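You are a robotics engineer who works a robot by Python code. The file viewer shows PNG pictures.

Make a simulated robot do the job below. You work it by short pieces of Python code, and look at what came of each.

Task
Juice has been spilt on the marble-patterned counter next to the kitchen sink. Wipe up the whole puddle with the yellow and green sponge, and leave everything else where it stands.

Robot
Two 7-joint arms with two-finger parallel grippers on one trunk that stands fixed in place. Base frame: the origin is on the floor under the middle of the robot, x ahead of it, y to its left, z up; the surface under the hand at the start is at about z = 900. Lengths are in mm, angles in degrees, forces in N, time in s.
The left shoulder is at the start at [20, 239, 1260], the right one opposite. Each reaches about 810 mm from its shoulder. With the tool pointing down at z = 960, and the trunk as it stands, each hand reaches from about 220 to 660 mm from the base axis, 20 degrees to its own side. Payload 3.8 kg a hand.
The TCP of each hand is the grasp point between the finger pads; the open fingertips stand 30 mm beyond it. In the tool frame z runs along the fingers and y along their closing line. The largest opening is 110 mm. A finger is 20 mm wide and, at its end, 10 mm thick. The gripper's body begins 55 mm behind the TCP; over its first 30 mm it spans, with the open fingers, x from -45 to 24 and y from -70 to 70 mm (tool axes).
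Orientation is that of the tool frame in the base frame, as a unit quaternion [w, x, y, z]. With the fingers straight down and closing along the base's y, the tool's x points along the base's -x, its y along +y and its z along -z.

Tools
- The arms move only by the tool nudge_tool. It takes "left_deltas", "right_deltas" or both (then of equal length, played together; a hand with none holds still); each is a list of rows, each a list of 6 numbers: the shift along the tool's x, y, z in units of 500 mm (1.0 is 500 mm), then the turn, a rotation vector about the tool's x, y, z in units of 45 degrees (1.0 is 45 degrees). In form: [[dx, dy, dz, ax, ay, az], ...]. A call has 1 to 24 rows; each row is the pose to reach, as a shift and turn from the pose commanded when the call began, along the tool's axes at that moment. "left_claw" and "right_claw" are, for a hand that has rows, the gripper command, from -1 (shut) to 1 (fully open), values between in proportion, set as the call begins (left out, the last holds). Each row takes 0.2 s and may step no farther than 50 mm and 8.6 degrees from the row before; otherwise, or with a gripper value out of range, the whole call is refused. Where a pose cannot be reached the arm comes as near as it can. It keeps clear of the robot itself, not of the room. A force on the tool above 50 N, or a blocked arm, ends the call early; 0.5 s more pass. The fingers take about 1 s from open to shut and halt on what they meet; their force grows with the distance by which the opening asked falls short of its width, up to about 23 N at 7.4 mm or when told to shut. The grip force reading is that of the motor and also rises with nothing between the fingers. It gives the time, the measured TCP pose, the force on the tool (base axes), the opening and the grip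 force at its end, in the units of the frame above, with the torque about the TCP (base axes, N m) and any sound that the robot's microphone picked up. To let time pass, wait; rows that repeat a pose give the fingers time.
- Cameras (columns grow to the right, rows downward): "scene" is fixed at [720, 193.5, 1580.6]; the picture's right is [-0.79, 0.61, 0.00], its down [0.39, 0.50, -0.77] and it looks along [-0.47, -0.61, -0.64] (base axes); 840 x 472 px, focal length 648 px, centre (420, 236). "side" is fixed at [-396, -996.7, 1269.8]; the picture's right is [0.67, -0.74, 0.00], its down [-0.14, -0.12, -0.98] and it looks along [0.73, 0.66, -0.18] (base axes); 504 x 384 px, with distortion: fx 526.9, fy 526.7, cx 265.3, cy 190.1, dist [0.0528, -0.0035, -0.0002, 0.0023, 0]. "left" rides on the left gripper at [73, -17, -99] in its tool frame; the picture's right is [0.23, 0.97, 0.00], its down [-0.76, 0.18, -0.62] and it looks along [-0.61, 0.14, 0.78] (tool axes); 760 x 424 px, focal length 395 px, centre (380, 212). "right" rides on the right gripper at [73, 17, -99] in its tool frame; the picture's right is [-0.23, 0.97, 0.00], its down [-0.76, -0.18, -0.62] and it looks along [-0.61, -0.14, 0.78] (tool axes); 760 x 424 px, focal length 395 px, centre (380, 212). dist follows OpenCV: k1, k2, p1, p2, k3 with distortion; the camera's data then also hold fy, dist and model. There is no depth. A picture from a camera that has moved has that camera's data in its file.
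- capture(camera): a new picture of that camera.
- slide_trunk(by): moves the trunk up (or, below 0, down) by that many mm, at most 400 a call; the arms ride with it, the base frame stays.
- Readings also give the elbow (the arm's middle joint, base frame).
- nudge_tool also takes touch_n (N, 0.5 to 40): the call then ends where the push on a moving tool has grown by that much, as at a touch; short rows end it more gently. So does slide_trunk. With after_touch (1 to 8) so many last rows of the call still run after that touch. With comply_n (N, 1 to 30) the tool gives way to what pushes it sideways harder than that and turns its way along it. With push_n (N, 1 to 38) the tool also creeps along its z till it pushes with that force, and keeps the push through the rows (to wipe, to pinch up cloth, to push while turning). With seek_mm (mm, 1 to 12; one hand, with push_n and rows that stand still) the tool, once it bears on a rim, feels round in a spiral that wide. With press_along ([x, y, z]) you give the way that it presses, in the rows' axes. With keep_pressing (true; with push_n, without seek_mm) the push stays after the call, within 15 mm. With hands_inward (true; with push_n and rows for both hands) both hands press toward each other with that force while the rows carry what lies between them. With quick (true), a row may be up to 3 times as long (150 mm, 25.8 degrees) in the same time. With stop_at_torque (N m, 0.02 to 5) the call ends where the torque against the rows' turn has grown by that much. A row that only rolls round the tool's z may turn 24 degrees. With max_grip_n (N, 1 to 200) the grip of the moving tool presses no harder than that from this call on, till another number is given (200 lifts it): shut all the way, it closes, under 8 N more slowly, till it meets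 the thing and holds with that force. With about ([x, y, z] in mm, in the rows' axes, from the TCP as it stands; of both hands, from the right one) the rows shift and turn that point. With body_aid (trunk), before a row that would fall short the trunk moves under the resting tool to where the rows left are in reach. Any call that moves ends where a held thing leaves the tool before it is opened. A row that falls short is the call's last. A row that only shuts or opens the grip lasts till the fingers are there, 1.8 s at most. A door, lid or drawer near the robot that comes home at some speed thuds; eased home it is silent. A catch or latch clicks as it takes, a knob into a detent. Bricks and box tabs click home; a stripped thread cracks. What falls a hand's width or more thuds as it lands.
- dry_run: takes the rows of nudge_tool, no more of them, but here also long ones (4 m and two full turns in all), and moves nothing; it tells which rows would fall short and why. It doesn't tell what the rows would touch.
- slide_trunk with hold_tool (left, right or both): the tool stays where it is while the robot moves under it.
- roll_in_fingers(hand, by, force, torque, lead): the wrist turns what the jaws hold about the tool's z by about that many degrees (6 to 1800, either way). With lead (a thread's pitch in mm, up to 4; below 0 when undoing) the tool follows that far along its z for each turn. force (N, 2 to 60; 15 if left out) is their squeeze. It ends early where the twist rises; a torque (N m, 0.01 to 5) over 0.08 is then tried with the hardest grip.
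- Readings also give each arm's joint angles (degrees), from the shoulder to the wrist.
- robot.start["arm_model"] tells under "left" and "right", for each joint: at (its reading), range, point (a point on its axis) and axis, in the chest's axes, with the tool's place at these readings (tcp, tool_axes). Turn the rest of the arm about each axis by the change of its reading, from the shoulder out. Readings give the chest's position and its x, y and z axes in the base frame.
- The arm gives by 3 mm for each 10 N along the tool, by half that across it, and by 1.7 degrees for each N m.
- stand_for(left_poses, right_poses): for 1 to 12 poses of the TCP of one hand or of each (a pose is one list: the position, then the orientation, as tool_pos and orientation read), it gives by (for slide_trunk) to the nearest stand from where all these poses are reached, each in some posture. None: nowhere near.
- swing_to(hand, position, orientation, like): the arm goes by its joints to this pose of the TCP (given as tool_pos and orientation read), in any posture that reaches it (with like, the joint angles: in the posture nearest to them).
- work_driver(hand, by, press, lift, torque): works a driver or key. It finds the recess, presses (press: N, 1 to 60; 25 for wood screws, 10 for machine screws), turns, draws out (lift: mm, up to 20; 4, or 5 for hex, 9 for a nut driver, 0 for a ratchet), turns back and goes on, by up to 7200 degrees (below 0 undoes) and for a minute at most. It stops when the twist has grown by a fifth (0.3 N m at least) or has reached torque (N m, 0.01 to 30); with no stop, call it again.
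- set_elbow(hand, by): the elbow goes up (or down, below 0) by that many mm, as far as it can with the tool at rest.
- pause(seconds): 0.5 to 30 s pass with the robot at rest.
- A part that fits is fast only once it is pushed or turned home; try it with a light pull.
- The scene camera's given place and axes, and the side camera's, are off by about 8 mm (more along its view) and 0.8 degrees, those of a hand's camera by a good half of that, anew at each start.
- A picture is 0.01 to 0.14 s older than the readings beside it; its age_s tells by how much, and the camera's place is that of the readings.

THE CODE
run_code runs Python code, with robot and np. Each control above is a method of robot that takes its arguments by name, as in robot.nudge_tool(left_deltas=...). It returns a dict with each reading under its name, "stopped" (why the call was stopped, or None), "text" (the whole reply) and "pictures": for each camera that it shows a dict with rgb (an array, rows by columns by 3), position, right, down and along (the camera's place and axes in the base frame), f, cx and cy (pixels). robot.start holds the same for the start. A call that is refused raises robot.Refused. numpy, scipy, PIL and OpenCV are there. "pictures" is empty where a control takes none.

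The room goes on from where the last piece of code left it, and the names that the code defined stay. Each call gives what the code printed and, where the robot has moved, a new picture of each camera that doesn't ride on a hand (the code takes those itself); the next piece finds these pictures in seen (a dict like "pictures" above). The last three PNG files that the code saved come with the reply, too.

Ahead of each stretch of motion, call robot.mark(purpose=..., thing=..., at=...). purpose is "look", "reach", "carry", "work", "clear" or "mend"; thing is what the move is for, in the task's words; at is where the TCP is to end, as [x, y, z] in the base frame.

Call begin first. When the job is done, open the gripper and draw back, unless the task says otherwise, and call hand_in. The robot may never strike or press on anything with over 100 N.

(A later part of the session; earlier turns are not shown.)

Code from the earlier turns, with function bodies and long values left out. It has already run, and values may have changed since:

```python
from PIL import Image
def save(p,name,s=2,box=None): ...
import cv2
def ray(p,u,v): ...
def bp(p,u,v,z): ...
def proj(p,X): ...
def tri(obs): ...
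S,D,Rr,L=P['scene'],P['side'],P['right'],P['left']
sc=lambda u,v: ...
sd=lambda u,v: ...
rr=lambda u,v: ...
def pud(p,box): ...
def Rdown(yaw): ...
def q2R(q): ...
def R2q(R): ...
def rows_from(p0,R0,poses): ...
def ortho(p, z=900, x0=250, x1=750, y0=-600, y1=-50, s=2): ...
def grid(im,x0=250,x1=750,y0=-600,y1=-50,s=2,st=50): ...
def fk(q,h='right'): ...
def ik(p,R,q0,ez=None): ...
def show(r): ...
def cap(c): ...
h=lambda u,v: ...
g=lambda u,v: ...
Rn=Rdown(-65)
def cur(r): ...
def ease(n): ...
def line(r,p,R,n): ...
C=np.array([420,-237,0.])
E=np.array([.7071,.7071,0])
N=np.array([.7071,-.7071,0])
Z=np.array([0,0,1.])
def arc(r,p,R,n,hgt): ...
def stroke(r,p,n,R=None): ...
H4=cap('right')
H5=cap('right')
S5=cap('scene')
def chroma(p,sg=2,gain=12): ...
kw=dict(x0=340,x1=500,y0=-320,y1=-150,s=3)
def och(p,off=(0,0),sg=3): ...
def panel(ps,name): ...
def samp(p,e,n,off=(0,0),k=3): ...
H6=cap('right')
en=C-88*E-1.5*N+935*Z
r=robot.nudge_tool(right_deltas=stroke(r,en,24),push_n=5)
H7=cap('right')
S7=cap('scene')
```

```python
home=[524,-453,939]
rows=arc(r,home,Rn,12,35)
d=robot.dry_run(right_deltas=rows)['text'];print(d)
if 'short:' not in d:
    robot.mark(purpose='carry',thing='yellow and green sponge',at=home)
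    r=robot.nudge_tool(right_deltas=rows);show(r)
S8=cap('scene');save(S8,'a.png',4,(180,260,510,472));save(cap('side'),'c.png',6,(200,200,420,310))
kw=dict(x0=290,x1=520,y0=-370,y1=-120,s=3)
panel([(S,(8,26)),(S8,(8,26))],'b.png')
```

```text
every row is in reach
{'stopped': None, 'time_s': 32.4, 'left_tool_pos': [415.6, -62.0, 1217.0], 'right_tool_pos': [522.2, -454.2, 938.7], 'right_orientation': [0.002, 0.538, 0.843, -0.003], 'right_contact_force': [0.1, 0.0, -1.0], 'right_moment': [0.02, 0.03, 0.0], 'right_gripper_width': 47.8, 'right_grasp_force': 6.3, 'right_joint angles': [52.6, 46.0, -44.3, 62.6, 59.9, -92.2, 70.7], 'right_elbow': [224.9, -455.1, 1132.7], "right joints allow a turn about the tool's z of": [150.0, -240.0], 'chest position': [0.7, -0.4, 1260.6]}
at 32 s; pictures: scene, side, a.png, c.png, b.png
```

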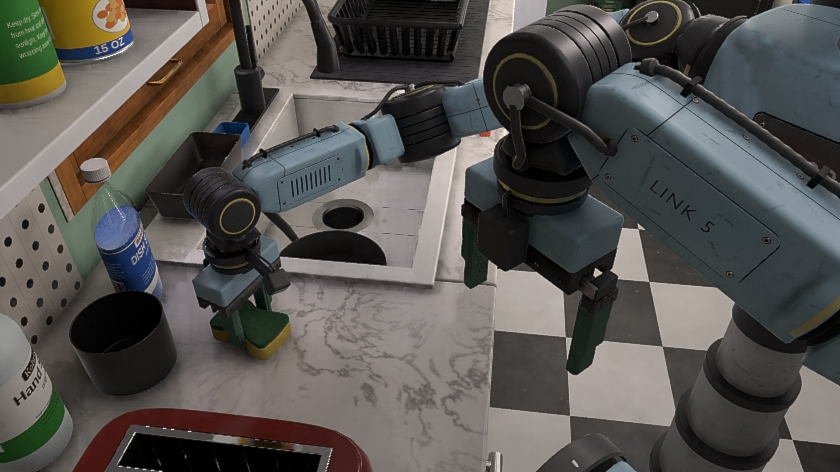

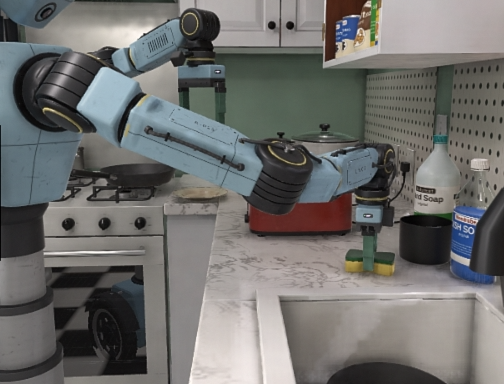

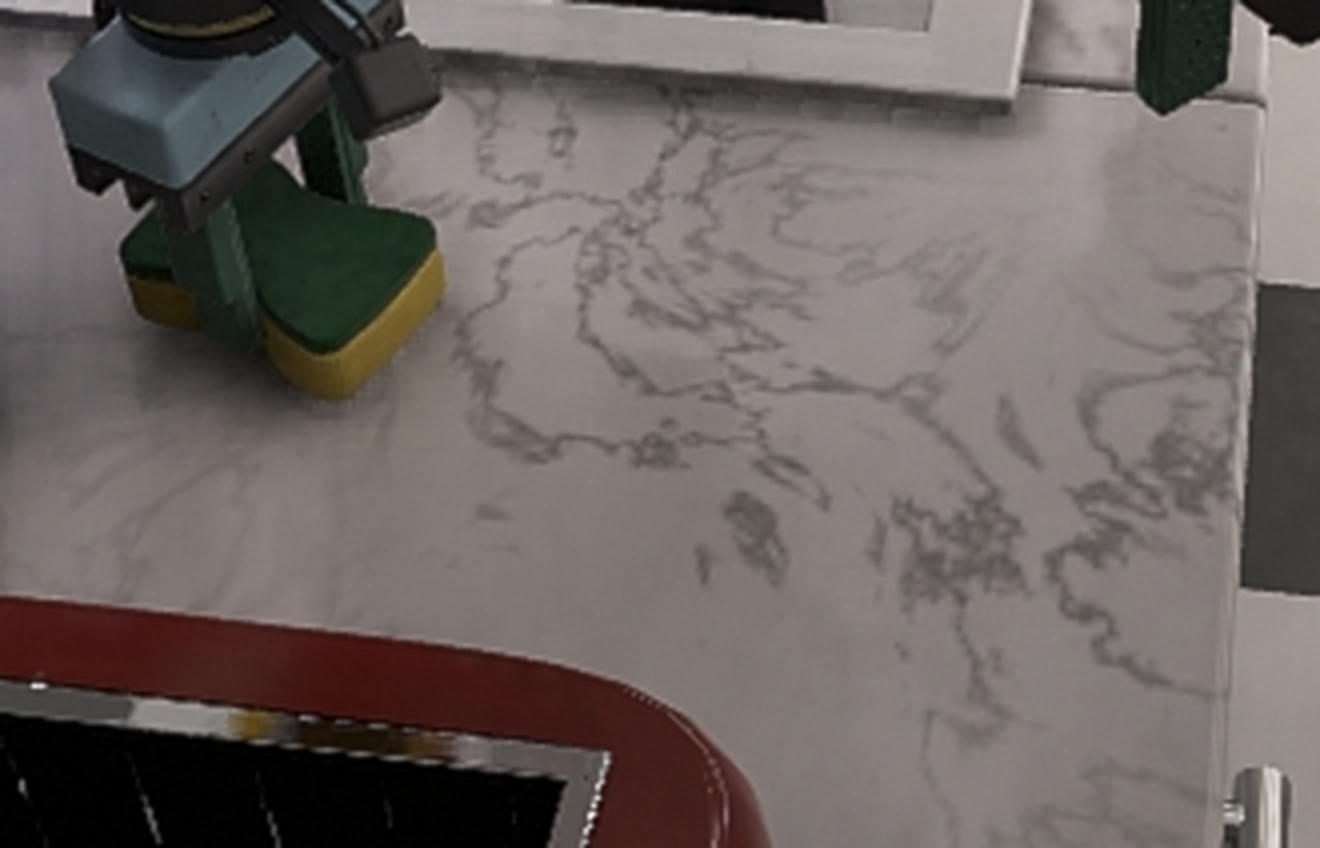

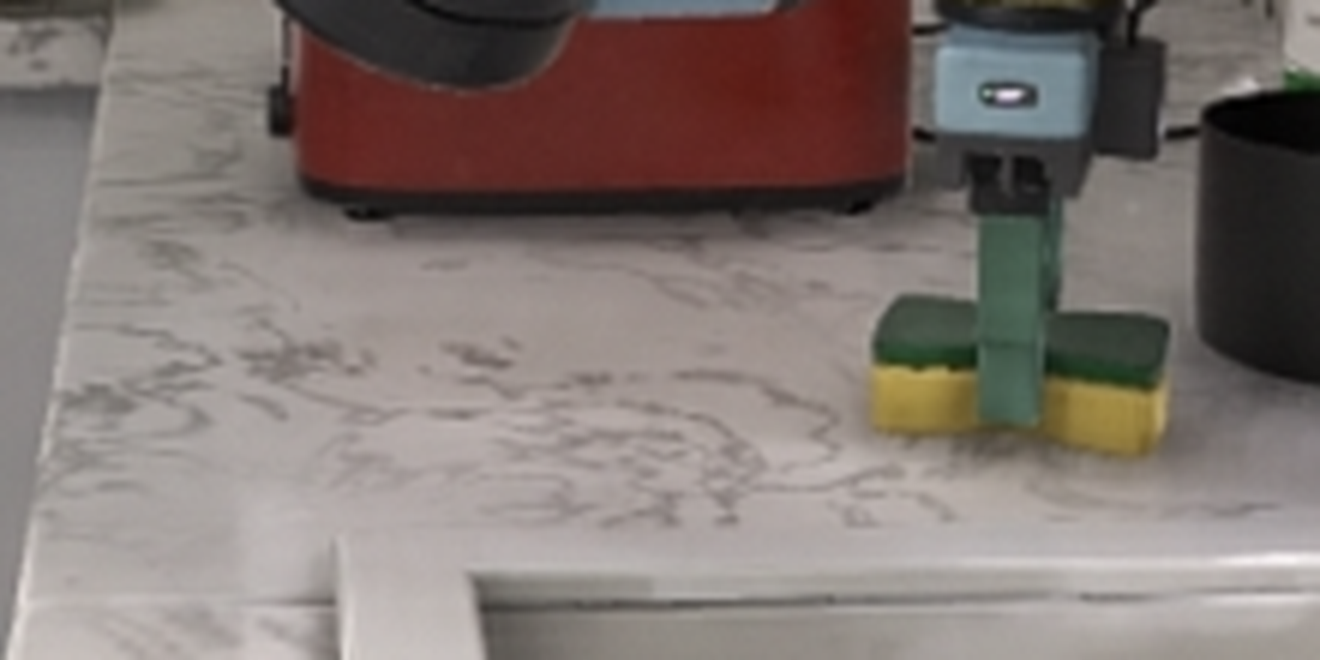

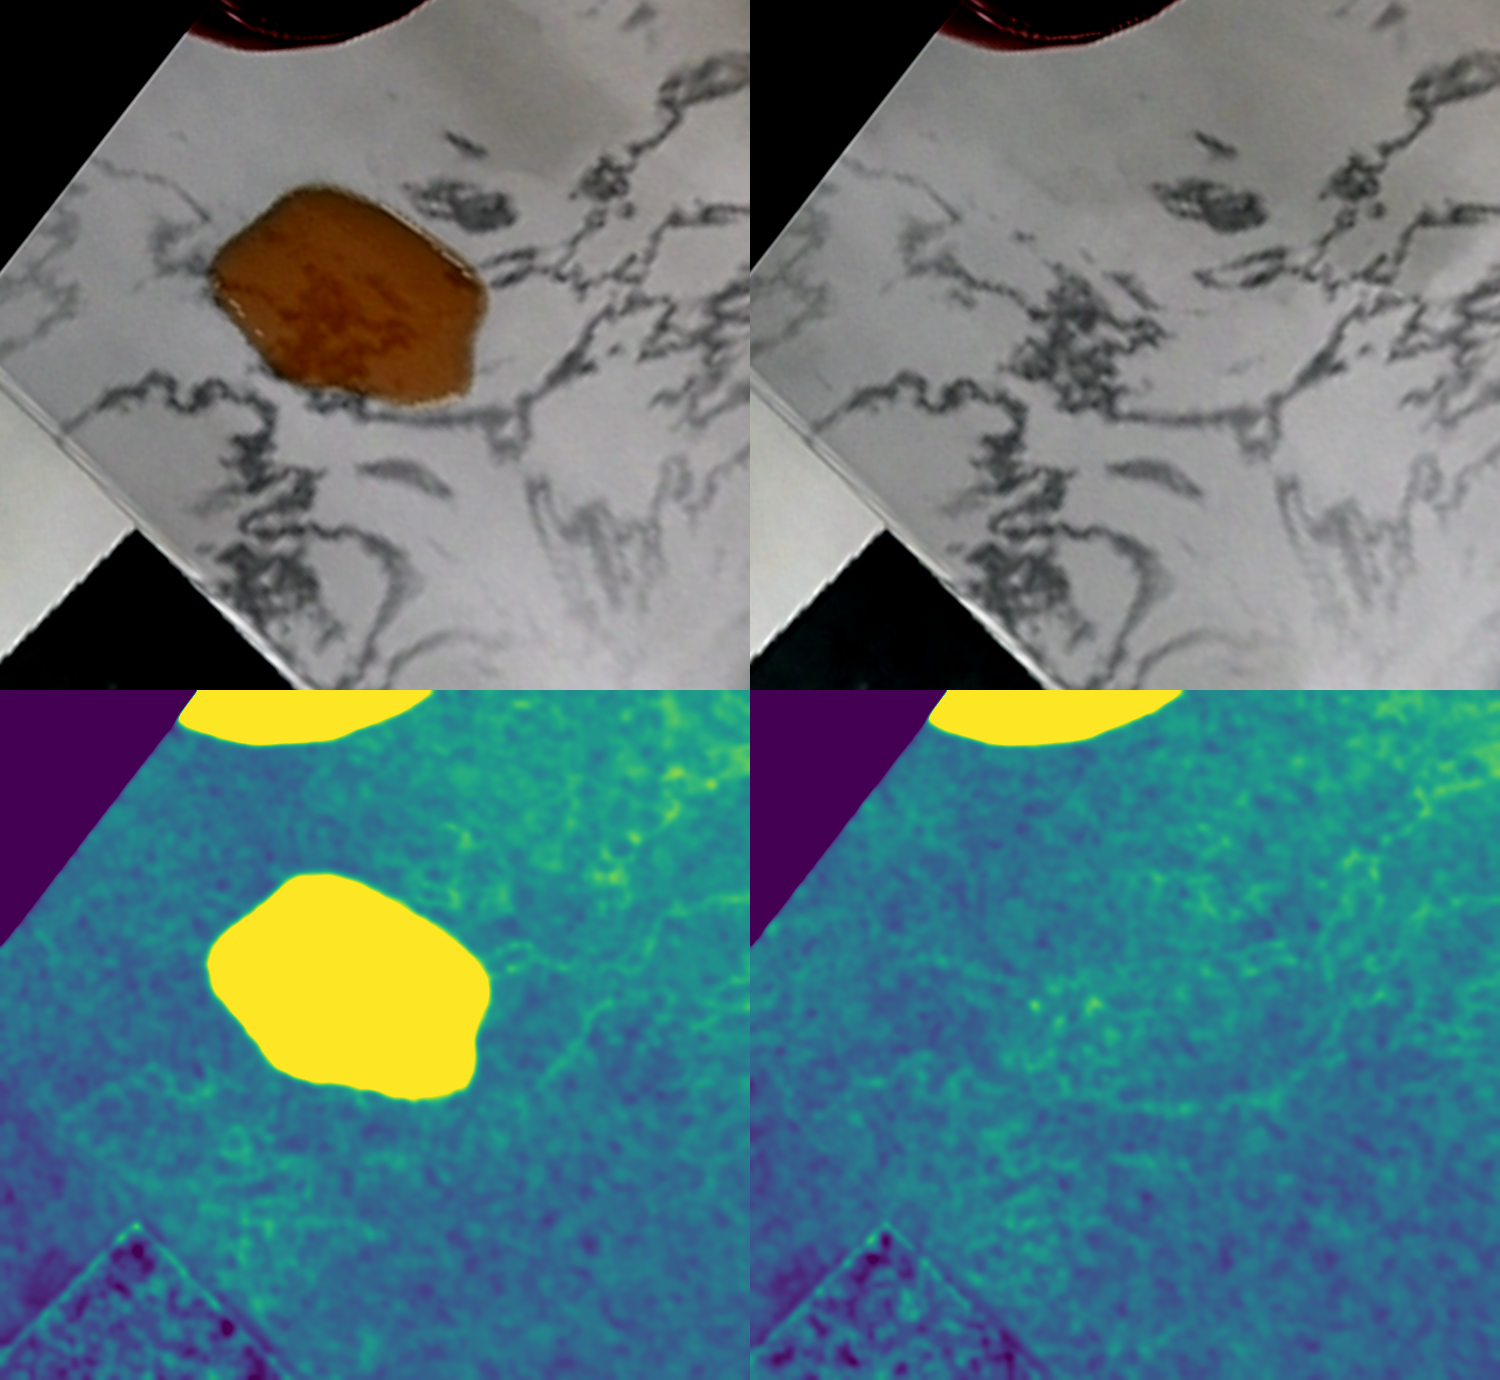

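```python
end=np.array([410,-425,1045.])
robot.mark(purpose='clear',thing='yellow and green sponge',at=[float(x) for x in end])
p0,R0=cur(r)
ps=[p0-2*Z,p0-2.5*Z,p0-2.5*Z,p0-1*Z]
a=p0-1*Z
for s in ease(10):
    ps.append((1-s)**3*a+3*s*(1-s)**2*(a+70*Z)+3*s*s*(1-s)*(a+85*Z)+s**3*end)
rows=rows_from(p0,R0,[(p,Rn) for p in ps])
d=robot.dry_run(right_deltas=rows)['text'];print(d,np.array(ps))
if 'short:' not in d:
    r=robot.nudge_tool(right_deltas=rows,right_claw=1);print(r['text'])
S9=cap('scene');save(cap('right'),'a.png')
Image.fromarray(np.vstack([np.asarray(S['rgb']),np.asarray(S9['rgb'])]).astype(np.uint8)).save('b.png')
```

```text
every row is in reach [[ 522.2 -454.2  936.7]
 [ 522.2 -454.2  936.2]
 [ 522.2 -454.2  936.2]
 [ 522.2 -454.2  937.7]
 [ 522.2 -454.2  943.5]
 [ 522.1 -454.2  957.8]
 [ 521.1 -453.9  976. ]
 [ 517.3 -452.9  993.9]
 [ 508.2 -450.5 1009.2]
 [ 491.7 -446.3 1021.4]
 [ 468.1 -440.1 1030.9]
 [ 441.5 -433.2 1038.2]
 [ 419.2 -427.4 1043.1]
 [ 410.  -425.  1045. ]]
time_s: 35.5
left_tool_pos: [415.5, -62.0, 1217.0]
left_orientation: [0.0, 0.0, 1.0, 0.0]
left_contact_force: [0.1, 0.5, 0.4]
left_moment: [0.02, 0.02, -0.03]
left_gripper_width: 110.2
left_grasp_force: 0.1
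left_joint angles: [96.9, -0.2, -71.8, 78.0, 93.2, -109.2, 79.9]
left_elbow: [336.2, 209.3, 1310.0]
right_tool_pos: [411.2, -425.7, 1044.2]
right_orientation: [0.0, 0.539, 0.842, -0.001]
right_contact_force: [0.5, -1.2, 0.1]
right_moment: [0.02, 0.02, 0.03]
right_gripper_width: 109.9
right_grasp_force: 0.1
right_joint angles: [43.9, 66.5, -36.0, 102.7, 75.5, -103.6, 91.3]
right_elbow: [136.3, -530.1, 1174.8]
right joints allow a turn about the tool's z of: [80.0, -260.0]
trunk travel left (down, up): [-357.0, 213.0]
chest position: [0.6, -0.4, 1260.5]
chest axes: [[1.0, 0.0, 0.0], [0.0, 1.0, 0.0], [0.0, 0.0, 1.0]]
at 36 s; pictures: scene, side, a.png, b.png
```

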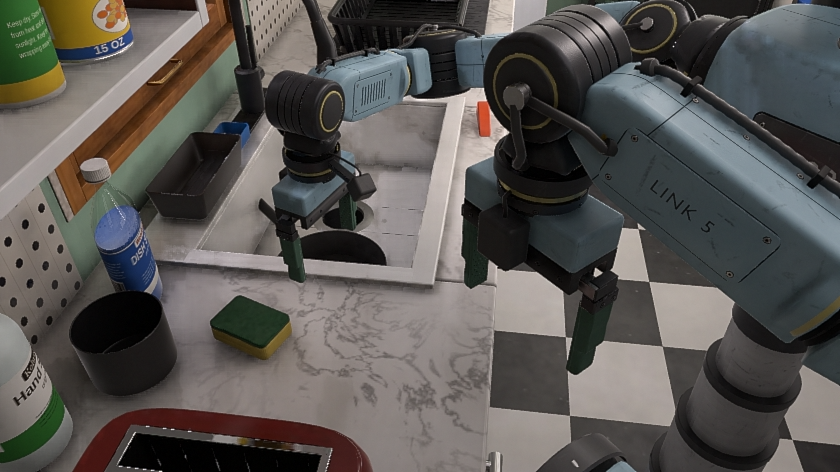

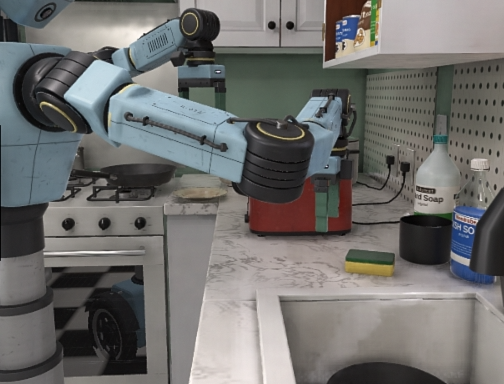

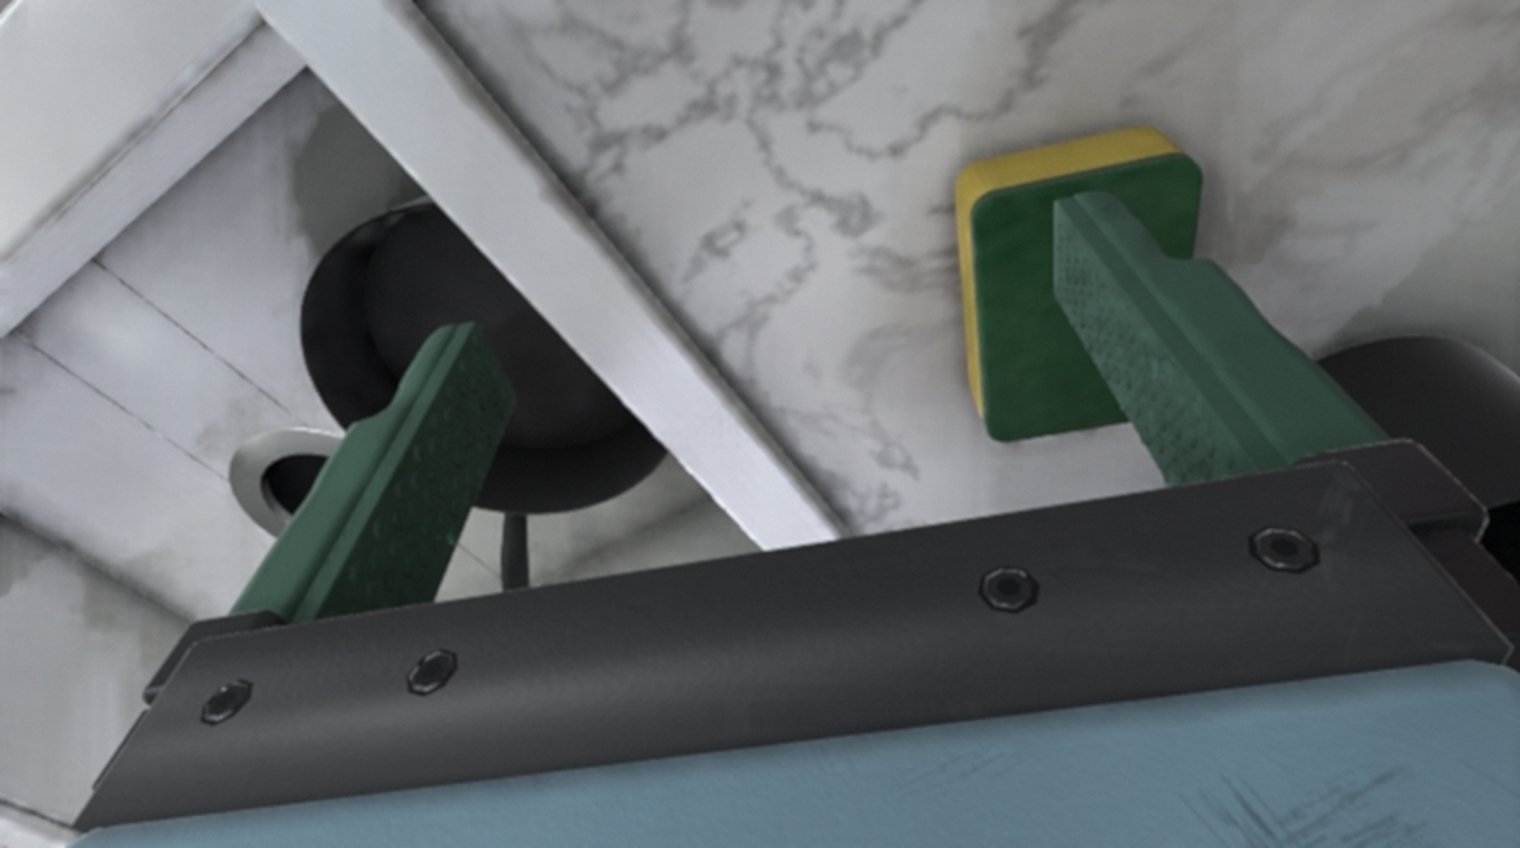

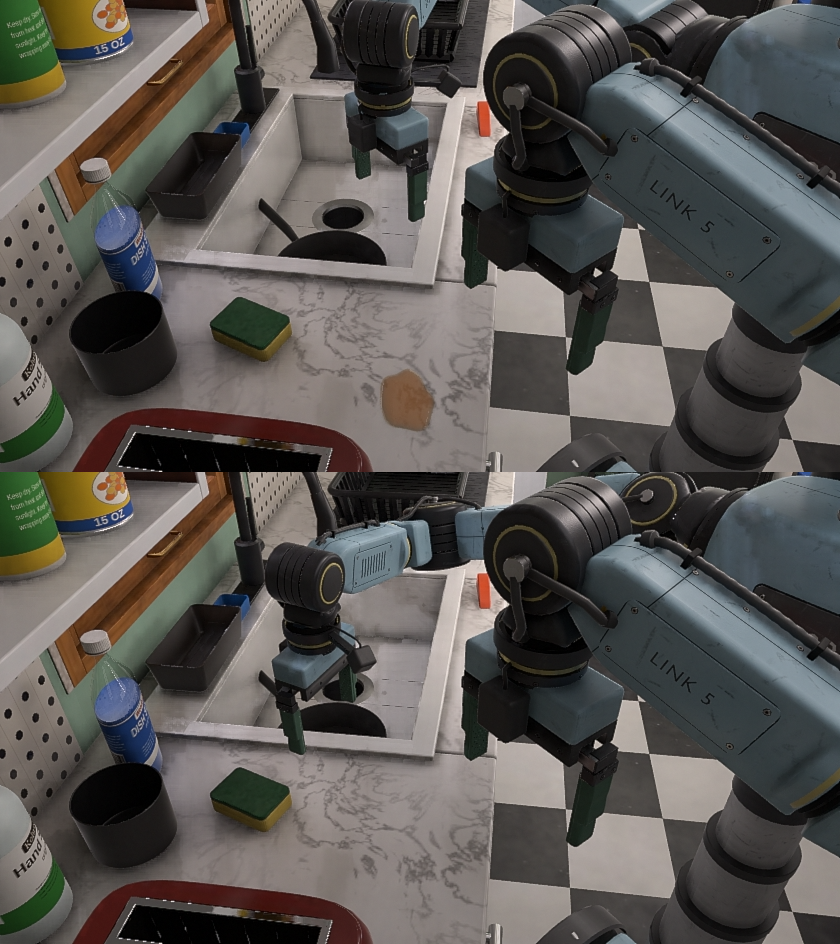

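Request:
hand_in()

```text
Handed in.
```

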